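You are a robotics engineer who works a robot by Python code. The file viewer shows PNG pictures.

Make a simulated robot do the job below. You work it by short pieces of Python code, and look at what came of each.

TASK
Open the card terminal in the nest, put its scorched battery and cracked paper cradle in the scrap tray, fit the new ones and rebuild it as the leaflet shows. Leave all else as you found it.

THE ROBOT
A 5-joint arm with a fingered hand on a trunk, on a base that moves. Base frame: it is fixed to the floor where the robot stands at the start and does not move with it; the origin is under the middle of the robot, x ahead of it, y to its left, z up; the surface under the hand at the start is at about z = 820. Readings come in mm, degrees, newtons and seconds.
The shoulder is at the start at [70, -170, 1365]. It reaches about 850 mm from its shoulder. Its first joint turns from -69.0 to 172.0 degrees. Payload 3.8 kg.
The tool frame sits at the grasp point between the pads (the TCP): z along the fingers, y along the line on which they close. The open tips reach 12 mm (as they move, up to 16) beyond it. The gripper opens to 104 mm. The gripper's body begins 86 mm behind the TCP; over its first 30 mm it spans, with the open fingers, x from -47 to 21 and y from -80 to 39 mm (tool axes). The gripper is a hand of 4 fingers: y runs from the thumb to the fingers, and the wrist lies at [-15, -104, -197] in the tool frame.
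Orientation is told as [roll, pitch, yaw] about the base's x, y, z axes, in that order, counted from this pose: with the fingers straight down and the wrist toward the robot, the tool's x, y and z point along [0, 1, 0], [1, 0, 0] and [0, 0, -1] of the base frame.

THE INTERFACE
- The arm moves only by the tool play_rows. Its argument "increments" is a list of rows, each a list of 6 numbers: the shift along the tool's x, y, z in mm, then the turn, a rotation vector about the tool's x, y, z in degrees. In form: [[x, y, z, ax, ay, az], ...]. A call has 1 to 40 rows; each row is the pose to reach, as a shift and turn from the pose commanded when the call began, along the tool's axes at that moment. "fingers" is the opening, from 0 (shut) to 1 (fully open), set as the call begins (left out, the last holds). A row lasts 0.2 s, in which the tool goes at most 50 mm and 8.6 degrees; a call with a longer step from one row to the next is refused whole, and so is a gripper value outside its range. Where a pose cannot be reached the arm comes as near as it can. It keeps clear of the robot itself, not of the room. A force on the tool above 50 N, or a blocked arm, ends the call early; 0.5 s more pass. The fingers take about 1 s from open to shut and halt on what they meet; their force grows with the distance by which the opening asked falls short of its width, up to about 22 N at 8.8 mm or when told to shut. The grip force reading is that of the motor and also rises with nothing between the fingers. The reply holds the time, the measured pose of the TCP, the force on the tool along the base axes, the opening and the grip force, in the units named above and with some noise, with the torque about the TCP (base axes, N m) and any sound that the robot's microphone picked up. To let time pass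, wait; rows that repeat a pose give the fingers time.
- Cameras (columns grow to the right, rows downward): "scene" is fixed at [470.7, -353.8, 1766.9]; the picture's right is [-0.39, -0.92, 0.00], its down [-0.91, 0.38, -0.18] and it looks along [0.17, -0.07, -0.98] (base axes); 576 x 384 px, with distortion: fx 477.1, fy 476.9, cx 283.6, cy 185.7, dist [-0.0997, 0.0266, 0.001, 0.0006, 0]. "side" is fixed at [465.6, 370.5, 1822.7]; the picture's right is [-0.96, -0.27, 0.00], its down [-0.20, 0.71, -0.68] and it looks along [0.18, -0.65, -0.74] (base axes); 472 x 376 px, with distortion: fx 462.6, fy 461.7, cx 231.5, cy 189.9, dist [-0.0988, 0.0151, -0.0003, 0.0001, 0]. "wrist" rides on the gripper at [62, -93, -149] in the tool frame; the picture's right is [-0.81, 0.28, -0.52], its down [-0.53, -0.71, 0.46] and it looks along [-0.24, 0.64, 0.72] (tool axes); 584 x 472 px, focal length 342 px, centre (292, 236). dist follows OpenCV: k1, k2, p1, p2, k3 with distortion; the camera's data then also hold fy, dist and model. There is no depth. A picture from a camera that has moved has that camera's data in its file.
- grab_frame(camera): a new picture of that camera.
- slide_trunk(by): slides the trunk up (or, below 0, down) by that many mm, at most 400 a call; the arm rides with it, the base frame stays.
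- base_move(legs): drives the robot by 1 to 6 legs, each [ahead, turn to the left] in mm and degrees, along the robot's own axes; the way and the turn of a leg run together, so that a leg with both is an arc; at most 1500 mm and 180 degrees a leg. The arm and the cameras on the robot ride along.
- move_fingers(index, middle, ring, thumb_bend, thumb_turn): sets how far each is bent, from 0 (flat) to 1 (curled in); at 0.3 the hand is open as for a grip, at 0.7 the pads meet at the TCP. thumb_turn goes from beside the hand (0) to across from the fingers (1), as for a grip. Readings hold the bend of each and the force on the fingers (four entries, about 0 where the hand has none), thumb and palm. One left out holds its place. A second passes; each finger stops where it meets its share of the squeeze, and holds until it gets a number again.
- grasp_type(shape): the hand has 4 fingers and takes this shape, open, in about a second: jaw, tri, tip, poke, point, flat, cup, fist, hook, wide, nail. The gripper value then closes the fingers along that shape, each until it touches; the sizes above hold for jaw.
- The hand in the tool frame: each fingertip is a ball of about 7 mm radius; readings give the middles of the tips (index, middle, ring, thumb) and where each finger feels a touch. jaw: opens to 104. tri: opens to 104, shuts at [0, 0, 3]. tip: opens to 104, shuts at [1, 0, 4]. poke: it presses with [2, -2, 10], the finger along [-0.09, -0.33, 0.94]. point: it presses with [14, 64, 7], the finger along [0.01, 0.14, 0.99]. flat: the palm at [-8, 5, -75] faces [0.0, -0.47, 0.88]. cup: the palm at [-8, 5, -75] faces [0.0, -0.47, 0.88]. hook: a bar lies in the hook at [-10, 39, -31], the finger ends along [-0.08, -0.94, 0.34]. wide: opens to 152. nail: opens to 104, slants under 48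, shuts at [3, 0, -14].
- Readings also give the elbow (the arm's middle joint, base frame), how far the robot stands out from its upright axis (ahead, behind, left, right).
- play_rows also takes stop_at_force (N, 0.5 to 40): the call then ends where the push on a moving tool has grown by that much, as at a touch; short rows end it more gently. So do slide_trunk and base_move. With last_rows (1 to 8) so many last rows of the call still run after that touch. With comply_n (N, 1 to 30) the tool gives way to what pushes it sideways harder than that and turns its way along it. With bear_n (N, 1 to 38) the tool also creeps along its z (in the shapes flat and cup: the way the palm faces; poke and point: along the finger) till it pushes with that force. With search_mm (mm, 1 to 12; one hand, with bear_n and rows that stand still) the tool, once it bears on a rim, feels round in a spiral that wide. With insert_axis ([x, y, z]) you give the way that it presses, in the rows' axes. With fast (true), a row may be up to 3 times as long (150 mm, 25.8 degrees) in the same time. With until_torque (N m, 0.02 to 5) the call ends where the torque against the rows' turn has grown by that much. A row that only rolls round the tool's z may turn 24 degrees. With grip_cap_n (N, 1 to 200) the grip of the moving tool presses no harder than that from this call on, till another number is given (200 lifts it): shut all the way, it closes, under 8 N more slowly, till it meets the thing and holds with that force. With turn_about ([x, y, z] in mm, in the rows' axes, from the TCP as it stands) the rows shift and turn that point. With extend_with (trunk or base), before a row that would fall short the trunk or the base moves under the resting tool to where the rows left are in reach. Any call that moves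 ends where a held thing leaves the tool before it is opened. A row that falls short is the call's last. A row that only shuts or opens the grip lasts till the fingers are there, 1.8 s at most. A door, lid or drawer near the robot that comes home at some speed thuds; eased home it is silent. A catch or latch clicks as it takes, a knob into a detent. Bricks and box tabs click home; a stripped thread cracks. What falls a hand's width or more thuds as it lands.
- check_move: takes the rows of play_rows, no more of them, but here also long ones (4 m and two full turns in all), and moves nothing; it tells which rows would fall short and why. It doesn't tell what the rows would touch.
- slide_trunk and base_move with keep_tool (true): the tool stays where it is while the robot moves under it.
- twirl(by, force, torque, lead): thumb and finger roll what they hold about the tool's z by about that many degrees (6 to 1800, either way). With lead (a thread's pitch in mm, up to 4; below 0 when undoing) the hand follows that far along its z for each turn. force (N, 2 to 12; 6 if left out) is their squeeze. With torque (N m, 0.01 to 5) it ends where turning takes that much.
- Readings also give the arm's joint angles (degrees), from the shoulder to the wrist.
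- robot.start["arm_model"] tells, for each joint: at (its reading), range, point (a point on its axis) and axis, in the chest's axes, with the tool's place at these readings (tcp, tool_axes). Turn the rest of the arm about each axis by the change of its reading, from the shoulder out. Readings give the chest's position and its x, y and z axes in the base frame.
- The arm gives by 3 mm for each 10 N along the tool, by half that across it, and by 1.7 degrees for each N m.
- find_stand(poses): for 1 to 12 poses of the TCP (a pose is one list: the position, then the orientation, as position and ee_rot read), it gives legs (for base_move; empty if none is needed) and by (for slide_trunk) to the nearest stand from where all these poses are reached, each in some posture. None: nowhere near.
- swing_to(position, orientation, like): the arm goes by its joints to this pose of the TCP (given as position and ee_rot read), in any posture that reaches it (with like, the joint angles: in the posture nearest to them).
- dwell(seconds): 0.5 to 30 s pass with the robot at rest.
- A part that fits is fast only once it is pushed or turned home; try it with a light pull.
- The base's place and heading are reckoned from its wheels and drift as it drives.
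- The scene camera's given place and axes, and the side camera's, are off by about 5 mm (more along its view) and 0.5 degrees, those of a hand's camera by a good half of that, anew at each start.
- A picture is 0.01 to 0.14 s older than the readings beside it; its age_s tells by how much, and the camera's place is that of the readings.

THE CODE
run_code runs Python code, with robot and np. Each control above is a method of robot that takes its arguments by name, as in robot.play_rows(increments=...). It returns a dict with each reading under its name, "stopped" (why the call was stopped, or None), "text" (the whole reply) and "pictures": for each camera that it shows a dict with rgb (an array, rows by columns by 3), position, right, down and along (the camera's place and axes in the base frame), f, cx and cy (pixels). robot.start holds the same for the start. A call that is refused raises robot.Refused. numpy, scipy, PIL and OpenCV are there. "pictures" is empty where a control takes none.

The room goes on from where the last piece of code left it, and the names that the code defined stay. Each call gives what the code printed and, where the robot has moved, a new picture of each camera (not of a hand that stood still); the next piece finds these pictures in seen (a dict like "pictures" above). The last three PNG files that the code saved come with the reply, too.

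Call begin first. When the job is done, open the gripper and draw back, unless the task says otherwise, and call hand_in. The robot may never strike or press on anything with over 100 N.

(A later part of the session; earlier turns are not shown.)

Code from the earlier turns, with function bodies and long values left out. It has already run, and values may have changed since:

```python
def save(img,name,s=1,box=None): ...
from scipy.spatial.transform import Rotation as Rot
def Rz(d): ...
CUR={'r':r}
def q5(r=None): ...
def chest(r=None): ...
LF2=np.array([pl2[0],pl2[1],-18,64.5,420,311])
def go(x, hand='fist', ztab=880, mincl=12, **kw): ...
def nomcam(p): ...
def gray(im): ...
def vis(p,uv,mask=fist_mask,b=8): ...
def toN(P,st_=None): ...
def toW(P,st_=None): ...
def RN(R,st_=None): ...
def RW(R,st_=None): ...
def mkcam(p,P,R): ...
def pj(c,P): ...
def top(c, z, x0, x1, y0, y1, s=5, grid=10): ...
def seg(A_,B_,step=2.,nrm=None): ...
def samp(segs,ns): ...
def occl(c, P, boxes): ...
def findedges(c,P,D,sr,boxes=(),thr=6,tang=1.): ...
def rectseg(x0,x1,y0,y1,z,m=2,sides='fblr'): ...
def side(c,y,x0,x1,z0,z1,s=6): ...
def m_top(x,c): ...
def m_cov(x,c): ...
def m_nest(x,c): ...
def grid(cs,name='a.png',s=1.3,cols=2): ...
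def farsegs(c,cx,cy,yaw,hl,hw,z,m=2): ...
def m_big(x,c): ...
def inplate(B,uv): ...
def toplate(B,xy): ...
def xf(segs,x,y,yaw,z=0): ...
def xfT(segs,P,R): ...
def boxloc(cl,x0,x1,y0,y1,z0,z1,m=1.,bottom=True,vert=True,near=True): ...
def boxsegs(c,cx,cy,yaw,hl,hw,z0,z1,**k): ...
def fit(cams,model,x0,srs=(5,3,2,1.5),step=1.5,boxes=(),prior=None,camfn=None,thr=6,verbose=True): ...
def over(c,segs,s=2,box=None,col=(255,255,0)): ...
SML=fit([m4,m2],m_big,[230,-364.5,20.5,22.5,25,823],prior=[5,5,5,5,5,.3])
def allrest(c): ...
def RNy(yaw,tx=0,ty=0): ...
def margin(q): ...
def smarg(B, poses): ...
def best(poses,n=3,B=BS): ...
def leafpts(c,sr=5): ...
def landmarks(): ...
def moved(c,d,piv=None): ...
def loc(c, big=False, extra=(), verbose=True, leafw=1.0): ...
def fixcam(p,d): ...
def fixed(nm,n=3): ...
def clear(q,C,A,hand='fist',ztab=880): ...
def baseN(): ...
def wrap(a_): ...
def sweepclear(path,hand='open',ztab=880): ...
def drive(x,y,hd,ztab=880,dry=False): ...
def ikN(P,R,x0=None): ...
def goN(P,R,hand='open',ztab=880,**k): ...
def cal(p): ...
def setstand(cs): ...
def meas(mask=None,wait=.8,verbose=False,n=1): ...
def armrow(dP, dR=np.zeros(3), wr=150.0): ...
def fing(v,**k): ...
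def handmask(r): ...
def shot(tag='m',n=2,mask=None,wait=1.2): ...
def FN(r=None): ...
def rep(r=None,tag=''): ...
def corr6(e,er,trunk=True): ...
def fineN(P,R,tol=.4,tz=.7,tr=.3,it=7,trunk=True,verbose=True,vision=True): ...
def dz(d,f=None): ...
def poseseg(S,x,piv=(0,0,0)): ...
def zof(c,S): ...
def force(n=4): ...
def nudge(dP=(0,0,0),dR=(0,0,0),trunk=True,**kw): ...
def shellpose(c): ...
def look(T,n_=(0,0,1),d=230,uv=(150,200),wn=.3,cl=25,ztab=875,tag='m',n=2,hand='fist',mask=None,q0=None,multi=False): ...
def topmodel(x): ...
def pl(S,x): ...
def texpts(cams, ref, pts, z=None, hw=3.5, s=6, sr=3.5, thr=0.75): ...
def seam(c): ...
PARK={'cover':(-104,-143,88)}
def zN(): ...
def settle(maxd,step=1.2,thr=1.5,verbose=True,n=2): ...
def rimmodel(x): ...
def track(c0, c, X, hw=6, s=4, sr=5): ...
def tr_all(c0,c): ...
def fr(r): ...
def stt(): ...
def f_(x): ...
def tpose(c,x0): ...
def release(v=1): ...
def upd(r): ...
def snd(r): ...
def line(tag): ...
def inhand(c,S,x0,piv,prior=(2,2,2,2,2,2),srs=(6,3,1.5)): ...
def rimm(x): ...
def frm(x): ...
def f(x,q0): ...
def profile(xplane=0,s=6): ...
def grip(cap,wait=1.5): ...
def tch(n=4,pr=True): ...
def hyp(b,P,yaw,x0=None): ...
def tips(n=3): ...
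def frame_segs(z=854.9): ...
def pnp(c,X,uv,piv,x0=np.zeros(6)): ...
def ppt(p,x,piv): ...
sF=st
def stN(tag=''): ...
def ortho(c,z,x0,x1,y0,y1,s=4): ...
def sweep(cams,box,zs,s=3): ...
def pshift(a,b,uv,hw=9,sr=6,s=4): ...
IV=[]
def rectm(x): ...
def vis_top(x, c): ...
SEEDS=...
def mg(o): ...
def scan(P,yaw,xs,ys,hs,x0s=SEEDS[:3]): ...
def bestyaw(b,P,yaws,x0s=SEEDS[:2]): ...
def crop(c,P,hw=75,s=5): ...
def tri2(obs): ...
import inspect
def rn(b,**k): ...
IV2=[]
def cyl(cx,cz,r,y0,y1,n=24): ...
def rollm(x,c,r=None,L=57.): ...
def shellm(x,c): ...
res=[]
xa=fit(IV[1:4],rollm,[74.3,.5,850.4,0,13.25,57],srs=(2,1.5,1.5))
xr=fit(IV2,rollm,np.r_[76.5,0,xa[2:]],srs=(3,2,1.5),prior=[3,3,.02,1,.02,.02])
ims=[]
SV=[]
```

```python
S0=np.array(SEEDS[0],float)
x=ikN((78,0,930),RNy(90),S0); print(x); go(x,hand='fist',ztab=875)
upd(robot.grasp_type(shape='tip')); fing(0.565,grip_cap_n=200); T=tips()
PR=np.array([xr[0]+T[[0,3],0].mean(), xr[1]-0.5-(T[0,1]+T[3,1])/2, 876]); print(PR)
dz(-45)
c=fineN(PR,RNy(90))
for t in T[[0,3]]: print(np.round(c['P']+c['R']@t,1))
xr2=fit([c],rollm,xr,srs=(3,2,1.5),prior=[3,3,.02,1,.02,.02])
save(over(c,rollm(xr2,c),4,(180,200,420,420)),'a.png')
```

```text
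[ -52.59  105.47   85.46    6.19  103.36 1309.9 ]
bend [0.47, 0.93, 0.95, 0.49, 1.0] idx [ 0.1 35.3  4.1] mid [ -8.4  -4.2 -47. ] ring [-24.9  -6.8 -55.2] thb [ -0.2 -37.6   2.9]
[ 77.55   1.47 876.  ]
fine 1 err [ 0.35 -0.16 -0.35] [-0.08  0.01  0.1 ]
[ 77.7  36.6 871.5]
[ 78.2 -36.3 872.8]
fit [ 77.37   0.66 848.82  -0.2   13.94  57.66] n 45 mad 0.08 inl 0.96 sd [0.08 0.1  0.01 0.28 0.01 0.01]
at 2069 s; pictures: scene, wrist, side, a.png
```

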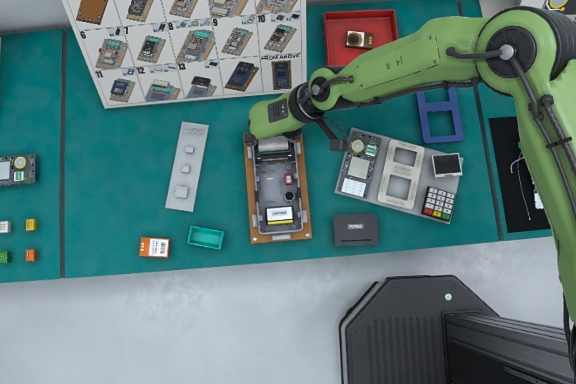

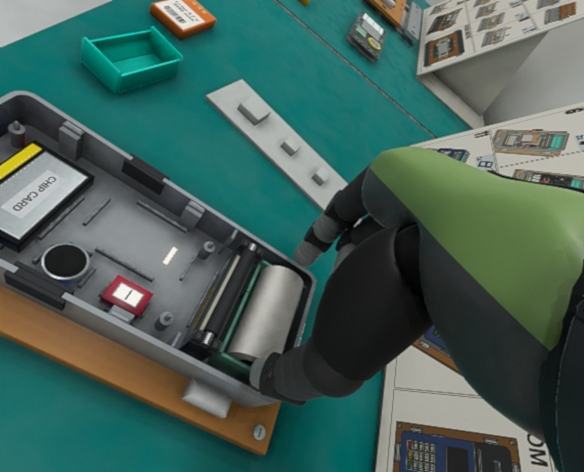

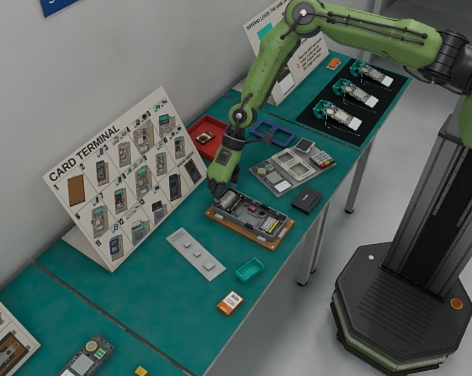

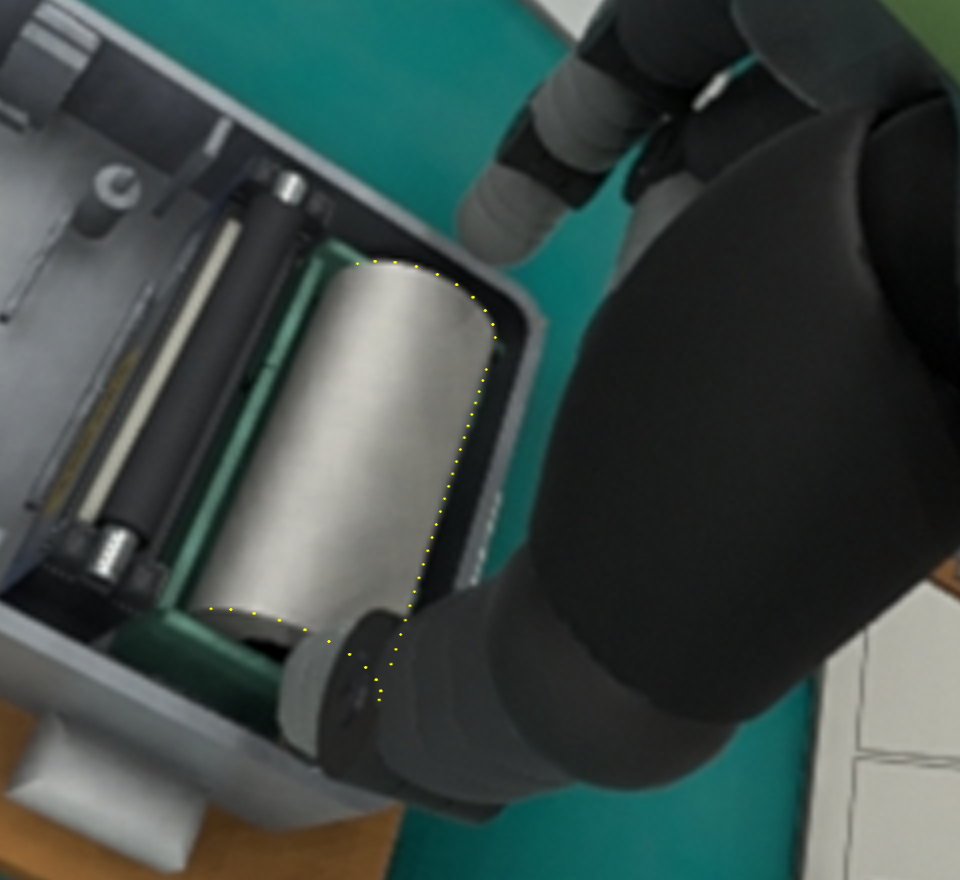

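```python
dz(-7); F=sF('dn')
F=settle(6,1.2,2.0)
F,c=stN('down')
```

```text
dn z 869.1 F [-0.  -0.7 -0.8] M [ 0.   -0.02 -0.02] ff [0.0, 0.0, 0.1, 0.1, 0.0, 0.1] w 58.7 gf 0.0
settle 867.6:0.3 866.5:2.4 F [ 0.35  0.07  2.35  0.01 -0.01 -0.04]
down z 866.9 F [ 0.2 -0.6  2.8] M [0.15 0.02 0.02] ff [3.2, 0.0, 0.0, 0.1, 0.0, 0.0] w 59.6 gf 0.1
    P [ 76.3   1.6 867.8] touch [[73.2, 42.1, 855.7]] tips [[76.4, 37.0, 863.2], [76.6, -36.0, 864.9]]
at 2076 s; pictures: scene, wrist, side
```

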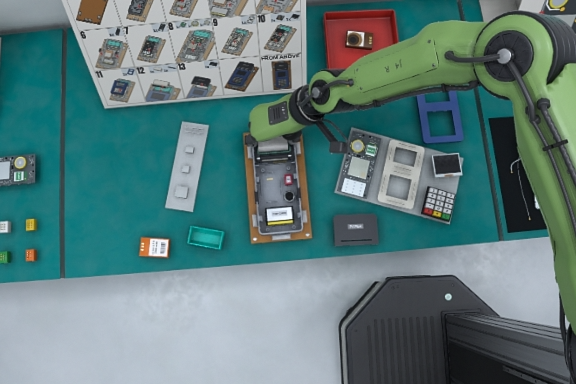

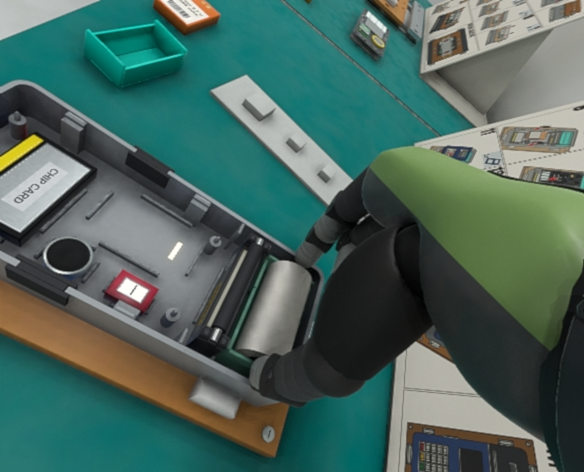

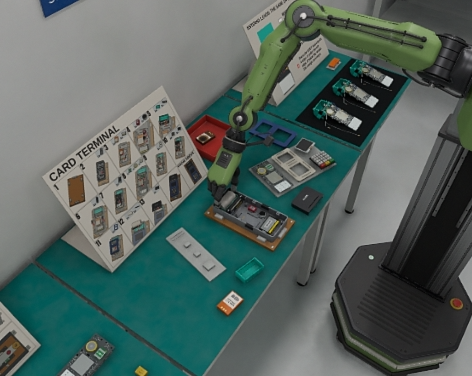

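```python
dz(3)
R_ROLL=Rot.from_rotvec([1.9,0,0],degrees=True).as_matrix()@RNy(90)
c=fineN([77.6,1.0,870],R_ROLL,tol=.35,tz=1.2)
F=settle(7,1.1,2.2)
F,c=stN('down')
```

```text
fine 6 err [-0.08 -0.06 -0.43] [-0.23  0.08  0.22]
settle 868.5:0.8 868.4:5.1 F [-0.64 -0.6   5.05 -0.22  0.03 -0.02]
down z 867.8 F [-0.2 -0.   2.4] M [-0.06  0.01  0.01] ff [0.0, 0.1, 0.1, 0.0, 1.7, 0.1] w 58.8 gf 0.1
    P [ 78.    1.3 867.5] touch [[75.2, -37.4, 856.9]] tips [[77.3, 37.3, 864.7], [78.8, -35.7, 863.4]]
at 2091 s; pictures: scene, wrist, side
```

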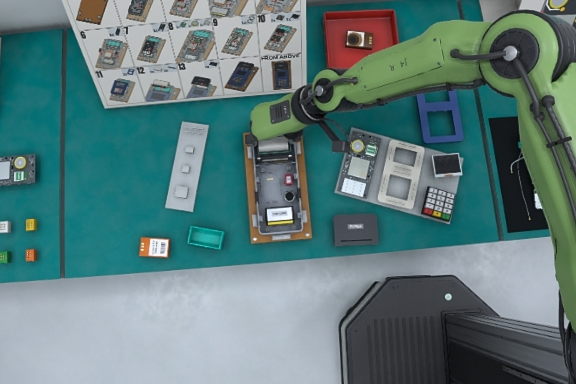

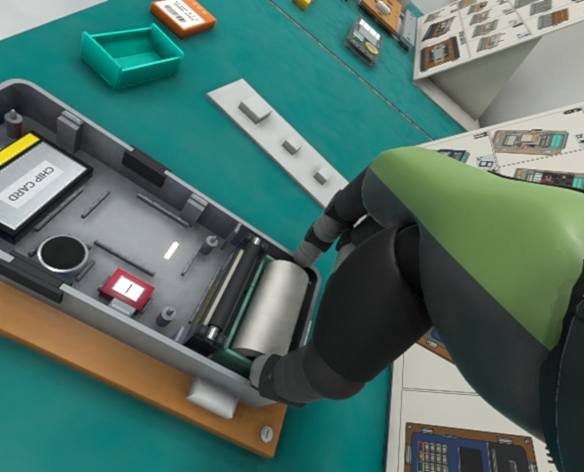

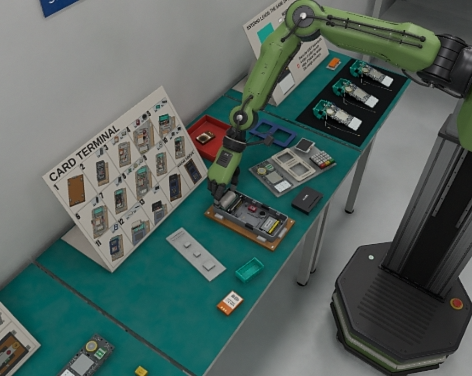

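```python
grip(2.5)
F,c=stN('light')
for i in range(2):
    if F[2]>6: break
    dz(-1.1); F,c=stN('dn')
```

```text
grip w 54.0 2.6 [1.9, 0.0, 0.0, 0.0, 2.4, 0.0] tips [[0.1, 32.6, 4.3], [-9.1, -3.7, -51.4], [-24.9, -6.7, -59.9], [-0.4, -35.0, 3.3]] touch [[0.6, 28.0, 5.9], None, None, [0.4, -28.4, 4.1]] F [0.88 0.2  0.8 ]
light z 868.7 F [-0.8 -0.7  0.4] M [-0.02 -0.03 -0.01] ff [1.8, 0.1, 0.0, 0.0, 2.3, 0.0] w 54.0 gf 2.7
    P [ 78.    1.  867.4] touch [[77.2, 29.5, 862.0], [78.1, -28.7, 861.9]] tips [[77.8, 33.8, 864.1], [78.5, -33.8, 863.1]]
dn z 866.3 F [-0.2 -0.3  1.9] M [-0.    0.02  0.  ] ff [2.4, 0.1, 0.1, 0.0, 2.5, 0.0] w 54.0 gf 2.6
    P [ 78.2   1.1 866.7] touch [[78.7, 29.3, 862.6], [78.1, -27.2, 862.5]] tips [[78.0, 33.9, 863.4], [78.8, -33.7, 862.4]]
dn z 866.3 F [ 0.1 -0.3  2. ] M [ 0.01  0.03 -0.02] ff [2.4, 0.0, 0.0, 0.0, 2.4, 0.1] w 54.0 gf 2.5
    P [ 78.3   1.2 866.7] touch [[78.1, 29.6, 862.2], [78.2, -27.5, 863.0]] tips [[78.1, 33.9, 863.4], [78.8, -33.7, 862.4]]
at 2101 s; pictures: scene, wrist, side
```

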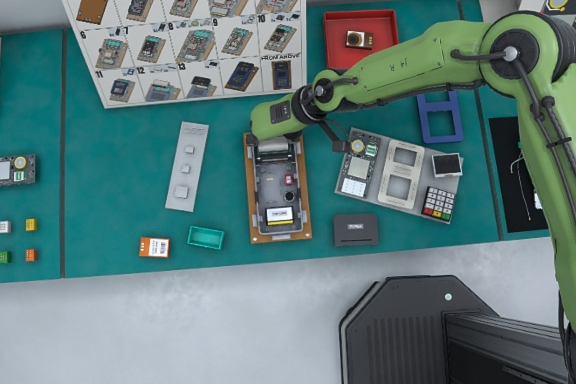

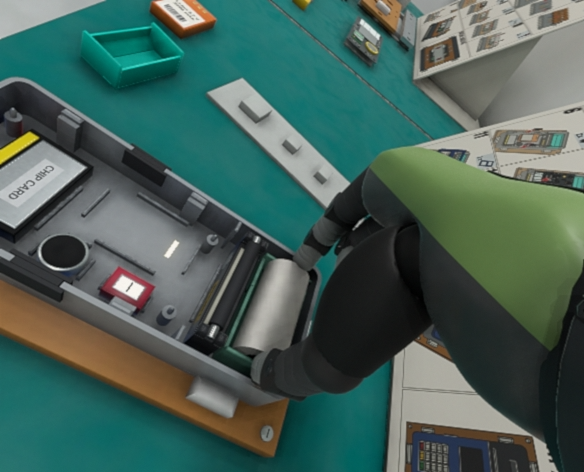

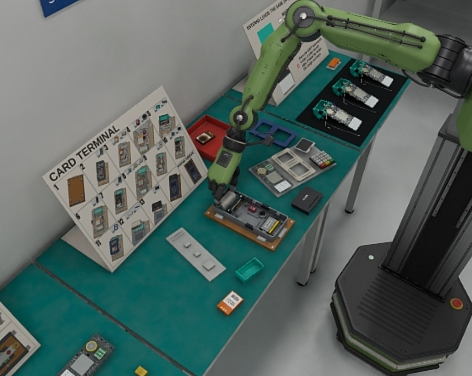

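```python
for i in range(2):
    dz(-1.2); F,c=stN('dn')
    if F[2]>4.5: break
grip(5)
F,cr0=stN('g')
UVR=[(272,262),(240,350),(292,315),(215,335),(172,248)]
for i in range(5):
    dz(1.4); F=sF('up')
    if F[2]<-1.3: break
F,cr1=stN('up')
print(np.round(pshift(cr0['rgb'],cr1['rgb'],UVR,sr=9),1).tolist())
```

```text
dn z 863.1 F [-0.5 -0.3  0.2] M [-0.02 -0.02  0.  ] ff [2.4, 0.0, 0.0, 0.1, 2.9, 0.0] w 48.7 gf 2.3
    P [ 77.7   0.9 864.6] touch [[77.8, 29.8, 861.4], [77.7, -29.5, 859.8]] tips [[79.4, 31.8, 860.9], [77.2, -31.9, 861.1]]
dn z 864.1 F [-0.9 -0.5  3.2] M [-0.09  0.02 -0.02] ff [2.2, 0.0, 0.0, 0.1, 4.9, 0.0] w 48.3 gf 2.6
    P [ 77.8   1.4 864.2] touch [[77.8, 29.3, 860.9], [78.0, -29.6, 857.0]] tips [[77.5, 33.3, 860.8], [77.3, -31.5, 860.7]]
grip w 47.9 5.2 [4.5, 0.1, 0.0, 0.1, 6.5, 0.0] tips [[-0.1, 30.3, 3.9], [-9.1, -3.6, -56.3], [-25.7, -4.8, -64.4], [-0.5, -32.1, 3.5]] touch [[0.2, 27.4, 4.2], None, None, [-0.4, -29.8, 4.6]] F [ 0.33 -0.63  3.3 ]
g z 863.9 F [-0.2 -0.7  2.4] M [-0.07  0.03 -0.04] ff [4.5, 0.1, 0.0, 0.0, 6.6, 0.0] w 47.9 gf 4.9
    P [ 78.1   1.4 864.2] touch [[77.7, 29.9, 861.0], [78.8, -28.2, 857.7]] tips [[78.1, 31.8, 861.1], [78.8, -30.6, 859.9]]
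up z 864.2 F [-0.  -1.   2.2] M [-0.06  0.    0.02] ff [4.4, 0.1, 0.1, 0.1, 6.8, 0.0] w 47.7 gf 5.3
up z 864.9 F [0.5 0.8 0.2] M [0.   0.03 0.  ] ff [4.7, 0.0, 0.1, 0.0, 4.8, 0.0] w 47.6 gf 4.7
up z 867.2 F [ 0.5 -0.3 -0.4] M [-0.    0.01  0.  ] ff [4.8, 0.0, 0.1, 0.0, 4.6, 0.0] w 47.6 gf 5.8
up z 868.6 F [ 0.6  0.1 -0.4] M [ 0.01  0.01 -0.02] ff [4.8, 0.0, 0.0, 0.0, 4.7, 0.1] w 47.6 gf 5.0
up z 869.0 F [ 0.2 -0.4 -0.7] M [ 0.01  0.02 -0.02] ff [4.6, 0.0, 0.1, 0.0, 4.8, 0.0] w 47.6 gf 5.5
up z 869.0 F [ 0.7 -0.  -0.1] M [-0.02  0.01 -0.01] ff [4.6, 0.0, 0.0, 0.0, 4.7, 0.0] w 47.6 gf 4.8
    P [ 77.5   1.4 869.3] touch [[77.1, 29.6, 866.3], [77.9, -27.3, 865.3]] tips [[77.5, 31.8, 866.2], [78.1, -30.5, 864.8]]
[[-1.4, 0.0, 0.9], [-3.1, 2.5, 0.9], [0.5, -1.0, 1.0], [-3.0, 3.0, 1.0], [-1.9, 4.6, 1.0]]
at 2120 s; pictures: scene, wrist, side
```

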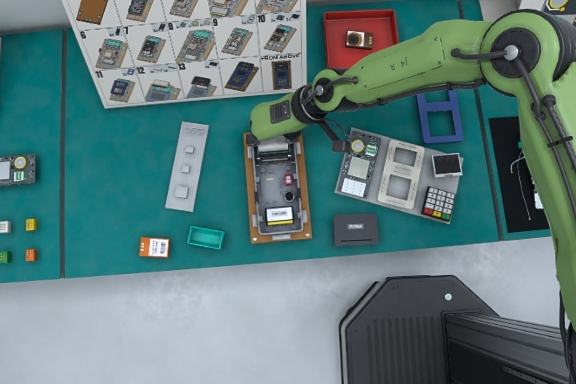

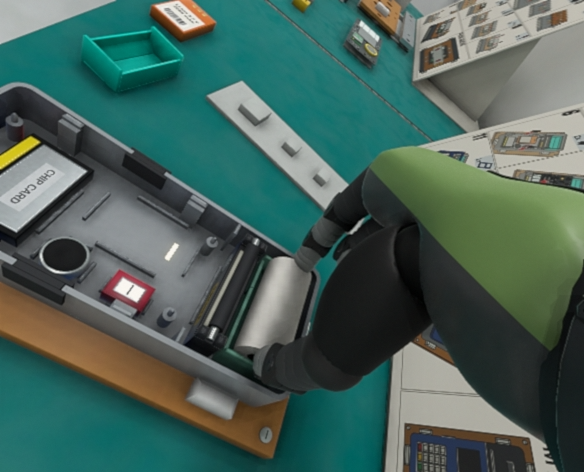

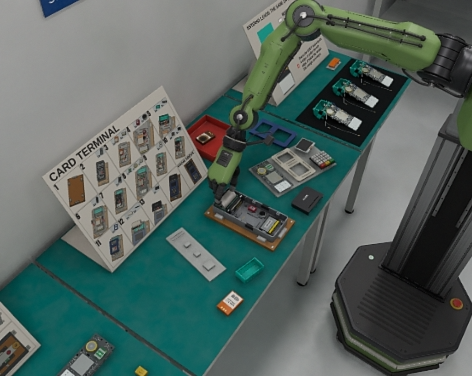

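```python
for d in (3,6,10,20):
    dz(d); F=sF('up')
    if F[2]<-1.3 or CUR['r']['finger_force']<2: break
F,cr2=stN('up')
print(np.round(pshift(cr1['rgb'],cr2['rgb'],UVR[:3],sr=9),1).tolist())
grid([cr1,cr2],'a.png',1.5)
```

```text
up z 873.6 F [-0.4  0.1 -0.6] M [0.01 0.02 0.04] ff [4.7, 0.0, 0.1, 0.1, 4.7, 0.0] w 47.6 gf 4.7
up z 878.0 F [ 0.1 -0.4 -0.5] M [ 0.01  0.02 -0.  ] ff [4.7, 0.1, 0.0, 0.0, 4.7, 0.1] w 47.6 gf 5.0
up z 889.3 F [-0.6  0.1  0.1] M [0.03 0.01 0.01] ff [4.6, 0.1, 0.0, 0.0, 4.7, 0.0] w 47.6 gf 5.1
up z 907.9 F [ 0.3 -0.  -0.5] M [-0.02  0.02 -0.01] ff [4.7, 0.0, 0.0, 0.0, 4.7, 0.0] w 47.6 gf 5.4
up z 907.9 F [ 0.3  0.9 -0.4] M [ 0.   -0.01 -0.01] ff [4.7, 0.0, 0.0, 0.0, 4.7, 0.0] w 47.6 gf 5.2
    P [ 78.5   0.6 908.8] touch [[78.1, 29.2, 905.6], [78.1, -28.2, 905.3]] tips [[78.4, 31.0, 905.8], [79.1, -31.4, 904.4]]
[[-1.9, 0.3, 1.0], [0.8, -0.8, 0.8], [0.5, -0.2, 0.9]]
at 2130 s; pictures: scene, wrist, side, a.png
```

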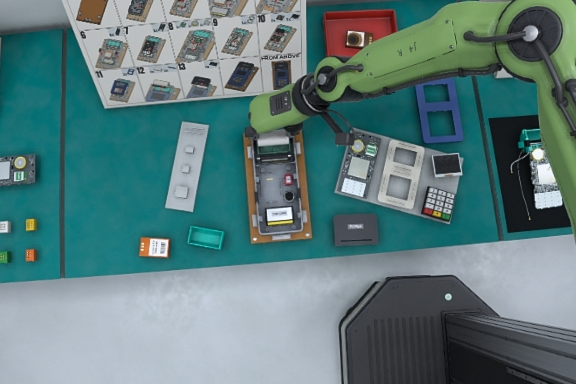

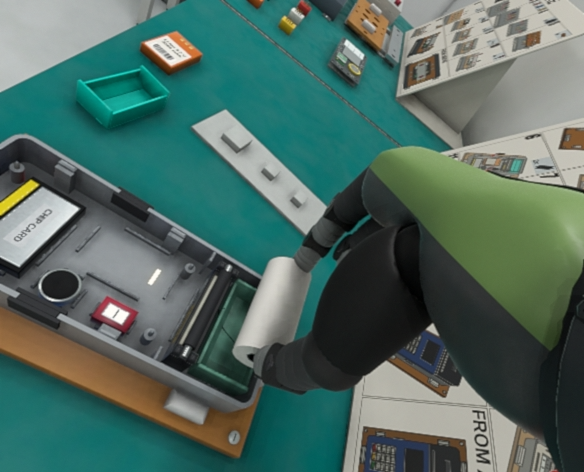

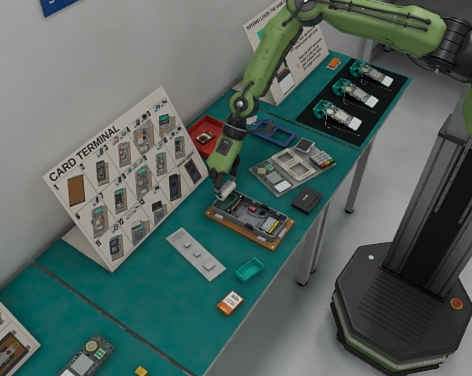

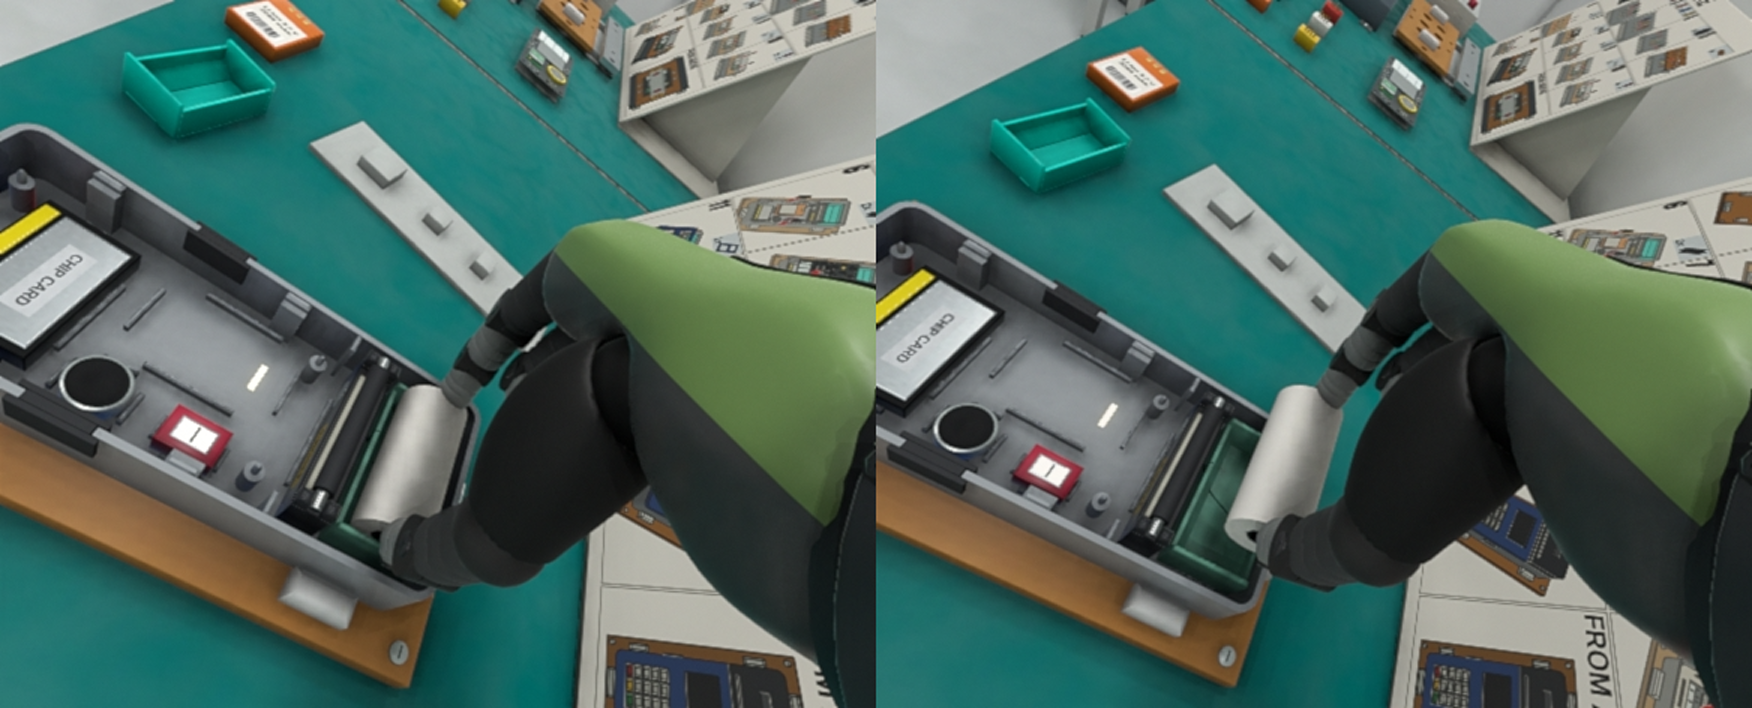

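```python
PARK['roll'].update(seat=np.array([78.1,1.4,864.2]),R=R_ROLL,c_seat=cr0,c_air=cr2)
Rp=Rz(20.9)@R_ROLL
Pp=np.r_[np.array([231.1,-364.8])+(Rz(20.9)@[0.5,0.7,0])[:2],875]
x=ikN(Pp+[0,0,35],Rp,S0); print(x,mg(x)); xl_=ikN(Pp-[0,0,23],Rp,S0); print(xl_,mg(xl_))
dz(20)
r=go(x,hand='open',ztab=870,mm=15,deg=3); print(r['stopped'],r['width'],r['finger forces'])
dz(-35)
c=fineN(Pp,Rp,tol=.6,tz=1.5,tr=.5,it=3)
save(over(c,m_big(SML,None)+rollm([231.1,-364.8,837+22.6,20.9,13.94,57.66],c),3,(150,180,450,460)),'a.png')
```

```text
[ -57.77   74.02   24.65   80.48   54.74 1295.42] 8.232234455003088
[ -57.77   74.02   24.64   80.49   54.75 1237.38] 8.232871527978595
None 47.6 [4.7, 0.1, 0.1, 0.0, 4.8, 0.0]
fine 0 err [ 0.15  0.17 -1.35] [ 0.11 -0.24 -0.03]
at 2140 s; pictures: scene, wrist, side, a.png
```

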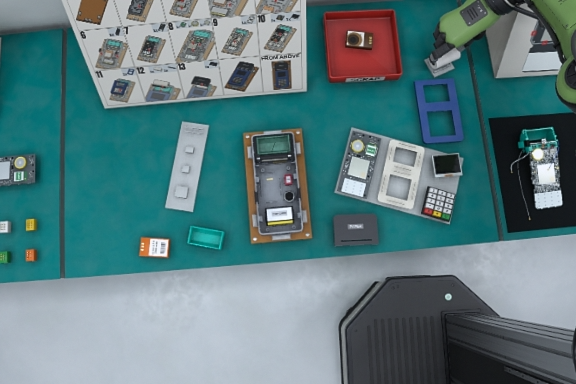

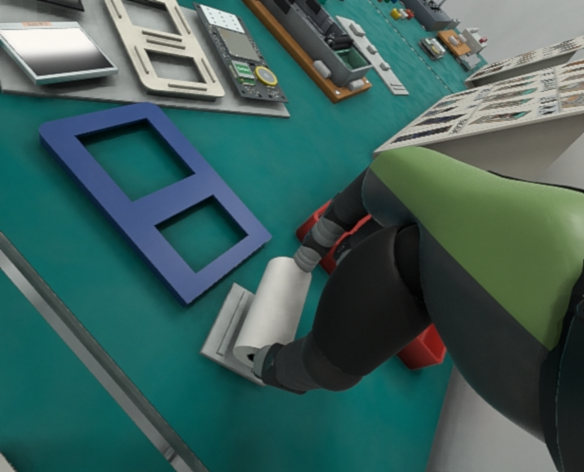

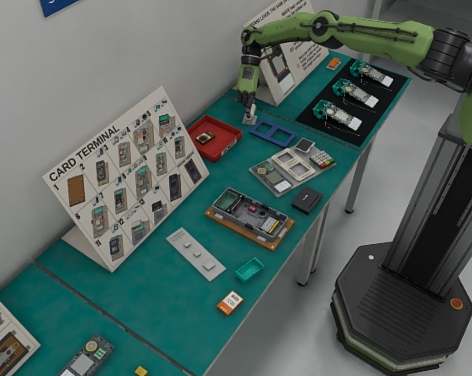

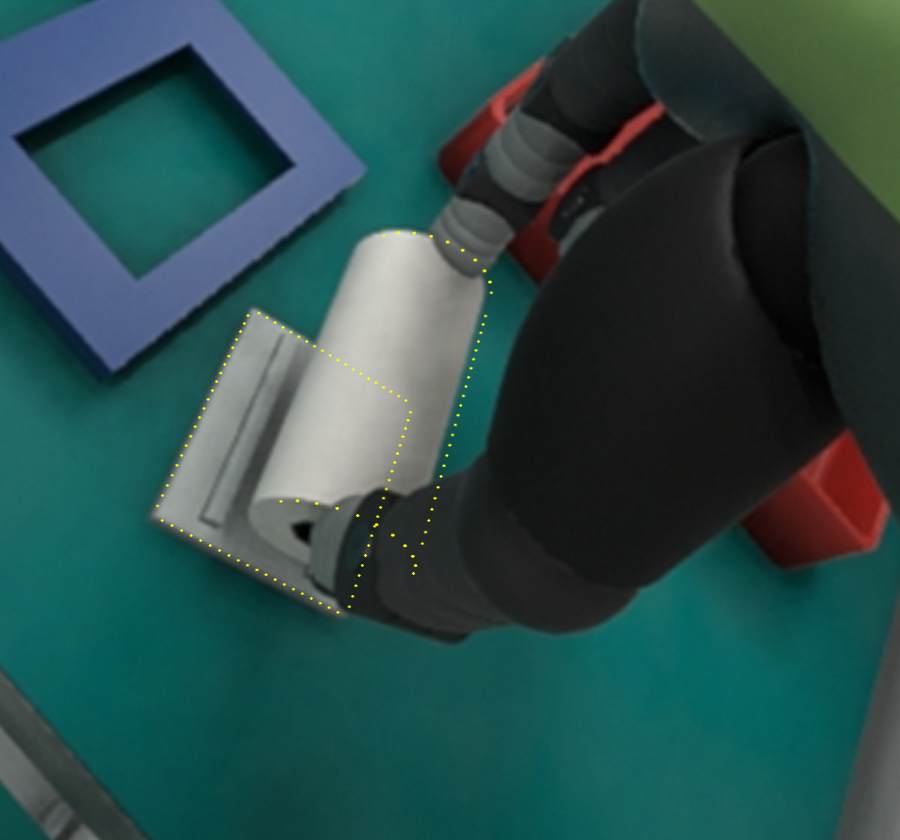

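```python
dz(-16); F=sF('dn')
F=settle(9,1.2,1.0)
F,c=stN('down')
PARK['roll'].update(P=c['P'].copy(),Rp=c['R'].copy(),c_park=c)
```

```text
dn z 858.9 F [-0.1  0.1 -0. ] M [0.01 0.01 0.  ] ff [4.7, 0.0, 0.1, 0.0, 4.8, 0.0] w 47.6 gf 4.9
  NOTE {'the wrist leant on something, up to 5 N': ''}
settle 856.5:-0.3 855.5:-0.2 853.7:0.2 853.4:3.0 F [-0.09  0.87  2.95 -0.02 -0.02  0.01]
down z 853.4 F [-0.5 -0.   2. ] M [-0.05 -0.02  0.02] ff [5.0, 0.0, 0.0, 0.0, 4.4, 0.0] w 47.6 gf 5.1
    P [ 231.4 -363.9  853. ] touch [[220.6, -336.4, 850.3], [240.6, -390.4, 848.8]] tips [[219.9, -335.1, 850.2], [243.3, -393.6, 848.5]]
at 2148 s; pictures: scene, wrist, side
```

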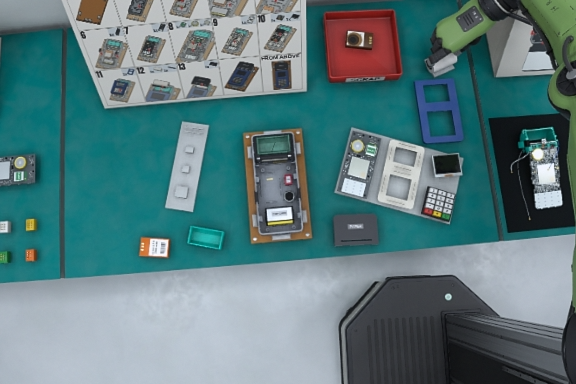

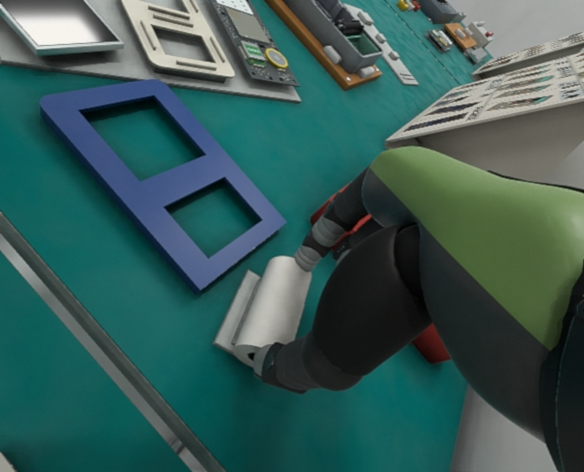

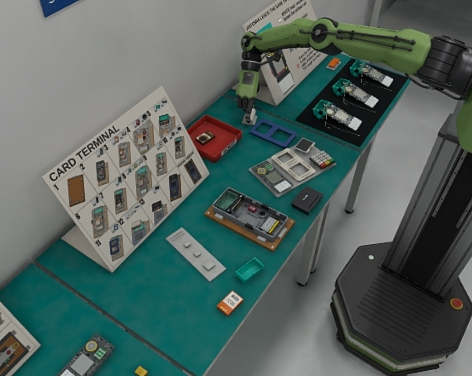

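```python
C_,A_=chest(); print(clear(q5(),C_,A_,'open',820), LF2)
release(0.58); dz(8); F=sF('up'); dz(70); F=sF('up')
x2=ikN((60,-120,960),RNy(85),S0); r=go(x2,hand='open',ztab=875)
a=robot.start['pictures']; s1=robot.grab_frame(camera='side')['pictures']['side']['rgb']; s2=robot.grab_frame(camera='scene')['pictures']['scene']['rgb']
save(np.vstack([np.hstack([a['side']['rgb'][0:150,220:400],s1[0:150,220:400]]),np.hstack([a['scene']['rgb'][0:150,396:576],s2[0:150,396:576]])]),'a.png',4)
print(np.round(pshift(a['side']['rgb'],s1,[(268,50),(300,25),(290,75),(262,28)],hw=7,sr=5),2))
```

```text
[-27.0, 'leaf2'] [ 673.   -933.61  -18.     64.5   420.    311.  ]
released w 61.1 [0.0, 0.0, 0.0, 0.0, 0.0, 0.1] []
up z 859.5 F [-0.3  0.2 -0.2] M [ 0.03 -0.01  0.  ] ff [0.0, 0.1, 0.0, 0.1, 0.0, 0.0] w 61.1 gf 0.1
up z 930.0 F [ 0.1 -0.3 -0.7] M [ 0.02 -0.   -0.01] ff [0.0, 0.0, 0.1, 0.0, 0.0, 0.0] w 61.1 gf 0.1
[[-0.74 -0.38  0.93]
 [ 5.   -1.55  0.18]
 [ 4.59  3.03  0.85]
 [-0.45 -0.39  0.97]]
at 2161 s; pictures: scene, wrist, side, a.png
```

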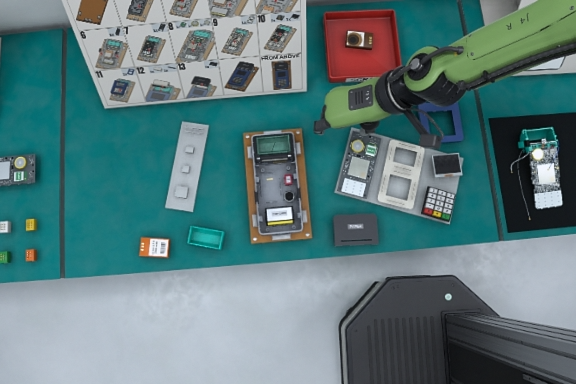

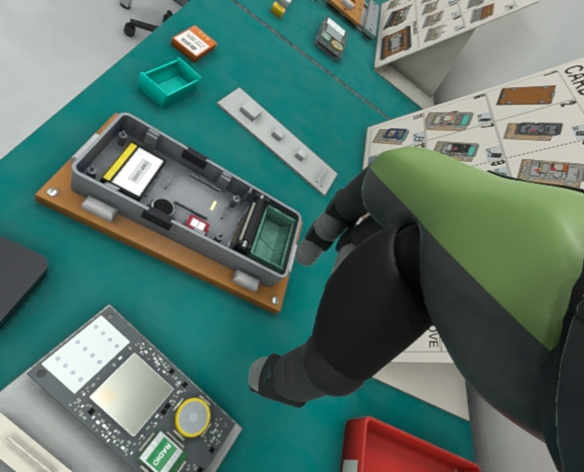

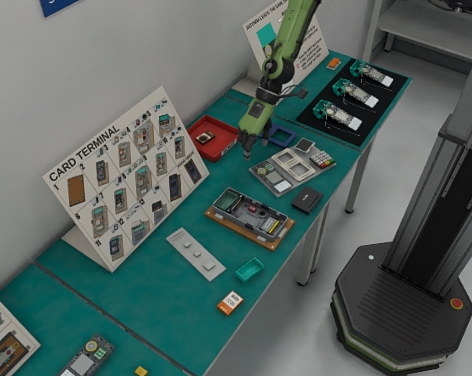

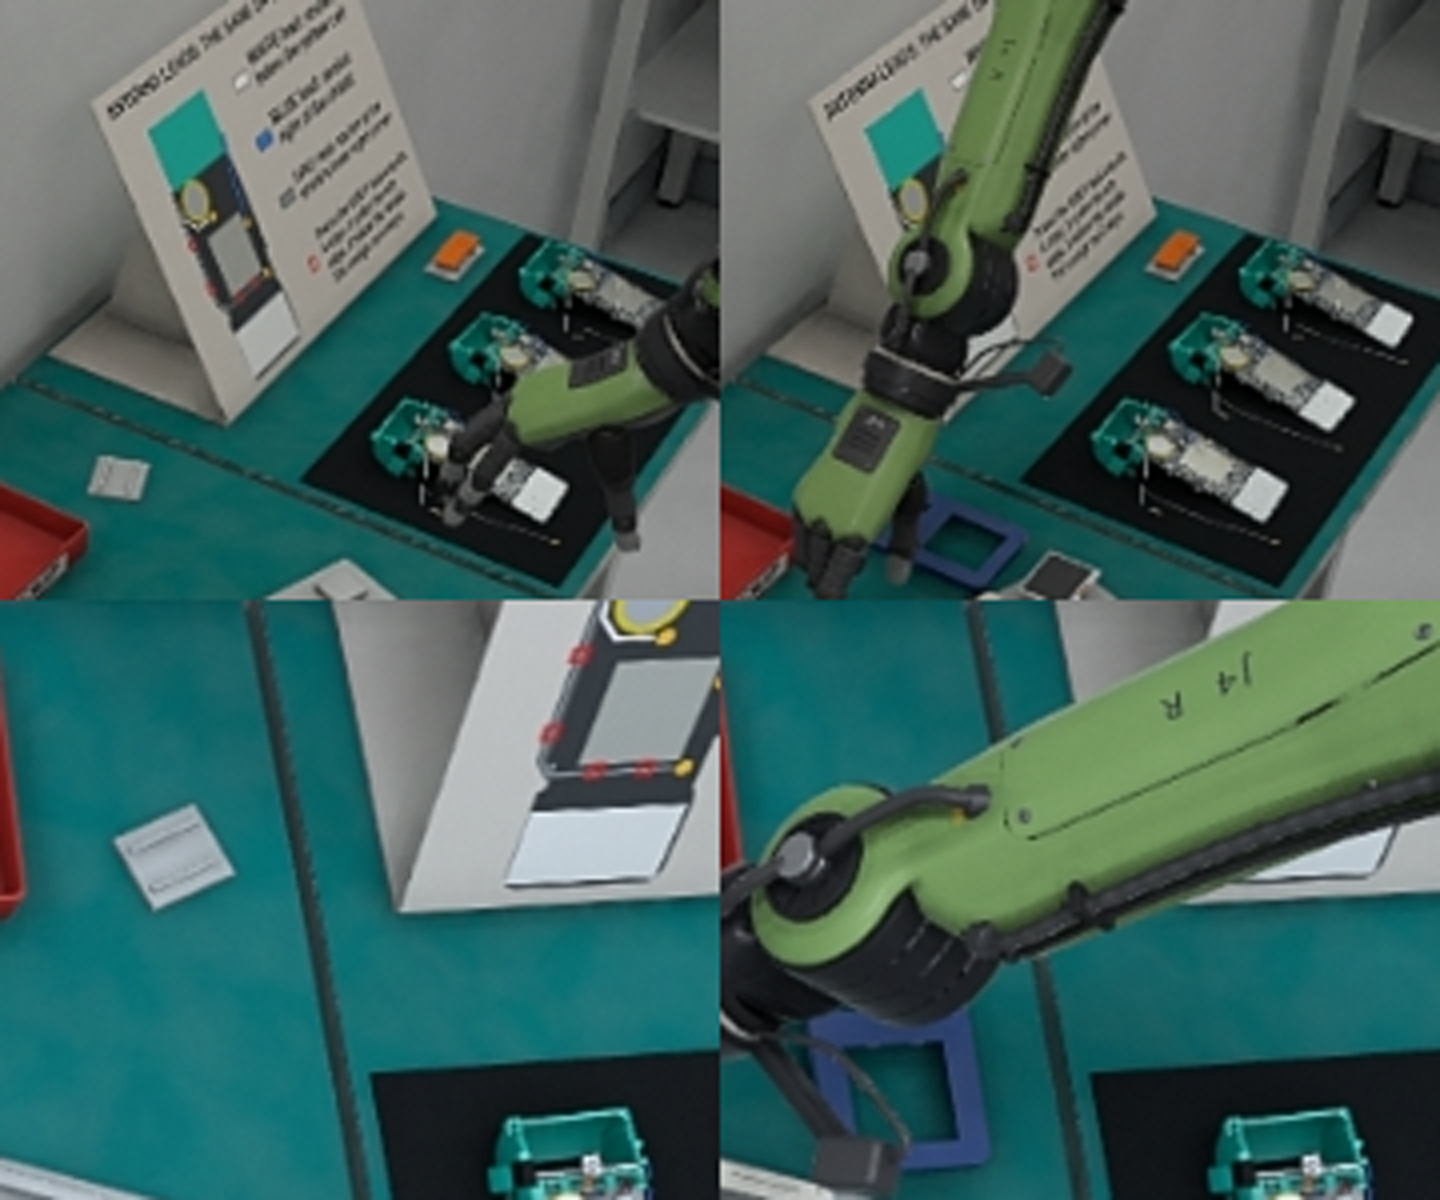

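```python
upd(robot.grasp_type(shape='fist'))
def chk(P,R,x0=None,hand='open',ztab=815):
    x=ikN(P,R,x0)
    if x is None: return None
    C,A=chest(); return np.round(x,1).tolist(),round(float(mg(x)),1),clear(x[:5],np.r_[C[:2],x[5]],A,hand,ztab)
IV3=[]
for T,n_,d in [((72,0,845),(0.1,0.1,1),150),((72,0,845),(0,-0.5,1),150),((72,0,845),(-0.4,0.3,1),150)]:
    try:
        c=look(T,n_,d,uv=(190,200),ztab=872,wn=.6); c=loc(c); IV3.append(c)
    except Exception as e: print('fail',T,n_,e)
print([np.round(c['position']) for c in IV3])
grid([crop(c,(72,0,845),110,4)[0] for c in IV3],'a.png',1)
```

```text
look [ -49.04   98.03   91.3   -15.04   60.01 1286.13] [-16.32 -37.91  39.97  32.78  35.54  15.29] [22.6, 'table']
loc [ 0.71  0.31 -0.54 -0.04 -0.01  0.03] edges 203 mad 0.18 leaf 18 mad 0.08 sd [0.23 0.13 0.15]
look [ -50.59  105.99   90.1   -10.85   58.37 1264.74] [-11.38 -14.24  31.56  13.28   7.4    8.52] [23.7, 'table']
loc [ 0.69  0.35 -0.54 -0.04 -0.01  0.02] edges 173 mad 0.18 leaf 23 mad 0.07 sd [0.2  0.11 0.13]
look [ -54.4   118.11   90.3   -10.6    52.09 1245.7 ] [-8.49 15.07 39.59  5.98 53.36  6.77] [22.8, 'table']
loc [ 0.92  0.57  1.01  0.02  0.03 -0.01] edges 138 mad 0.18 leaf 64 mad 0.06 sd [0.23 0.22 0.18]
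[array([  37., -137.,  996.]), array([  41., -112.,  998.]), array([  36.,  -78., 1001.])]
at 2175 s; pictures: scene, wrist, side, a.png
```

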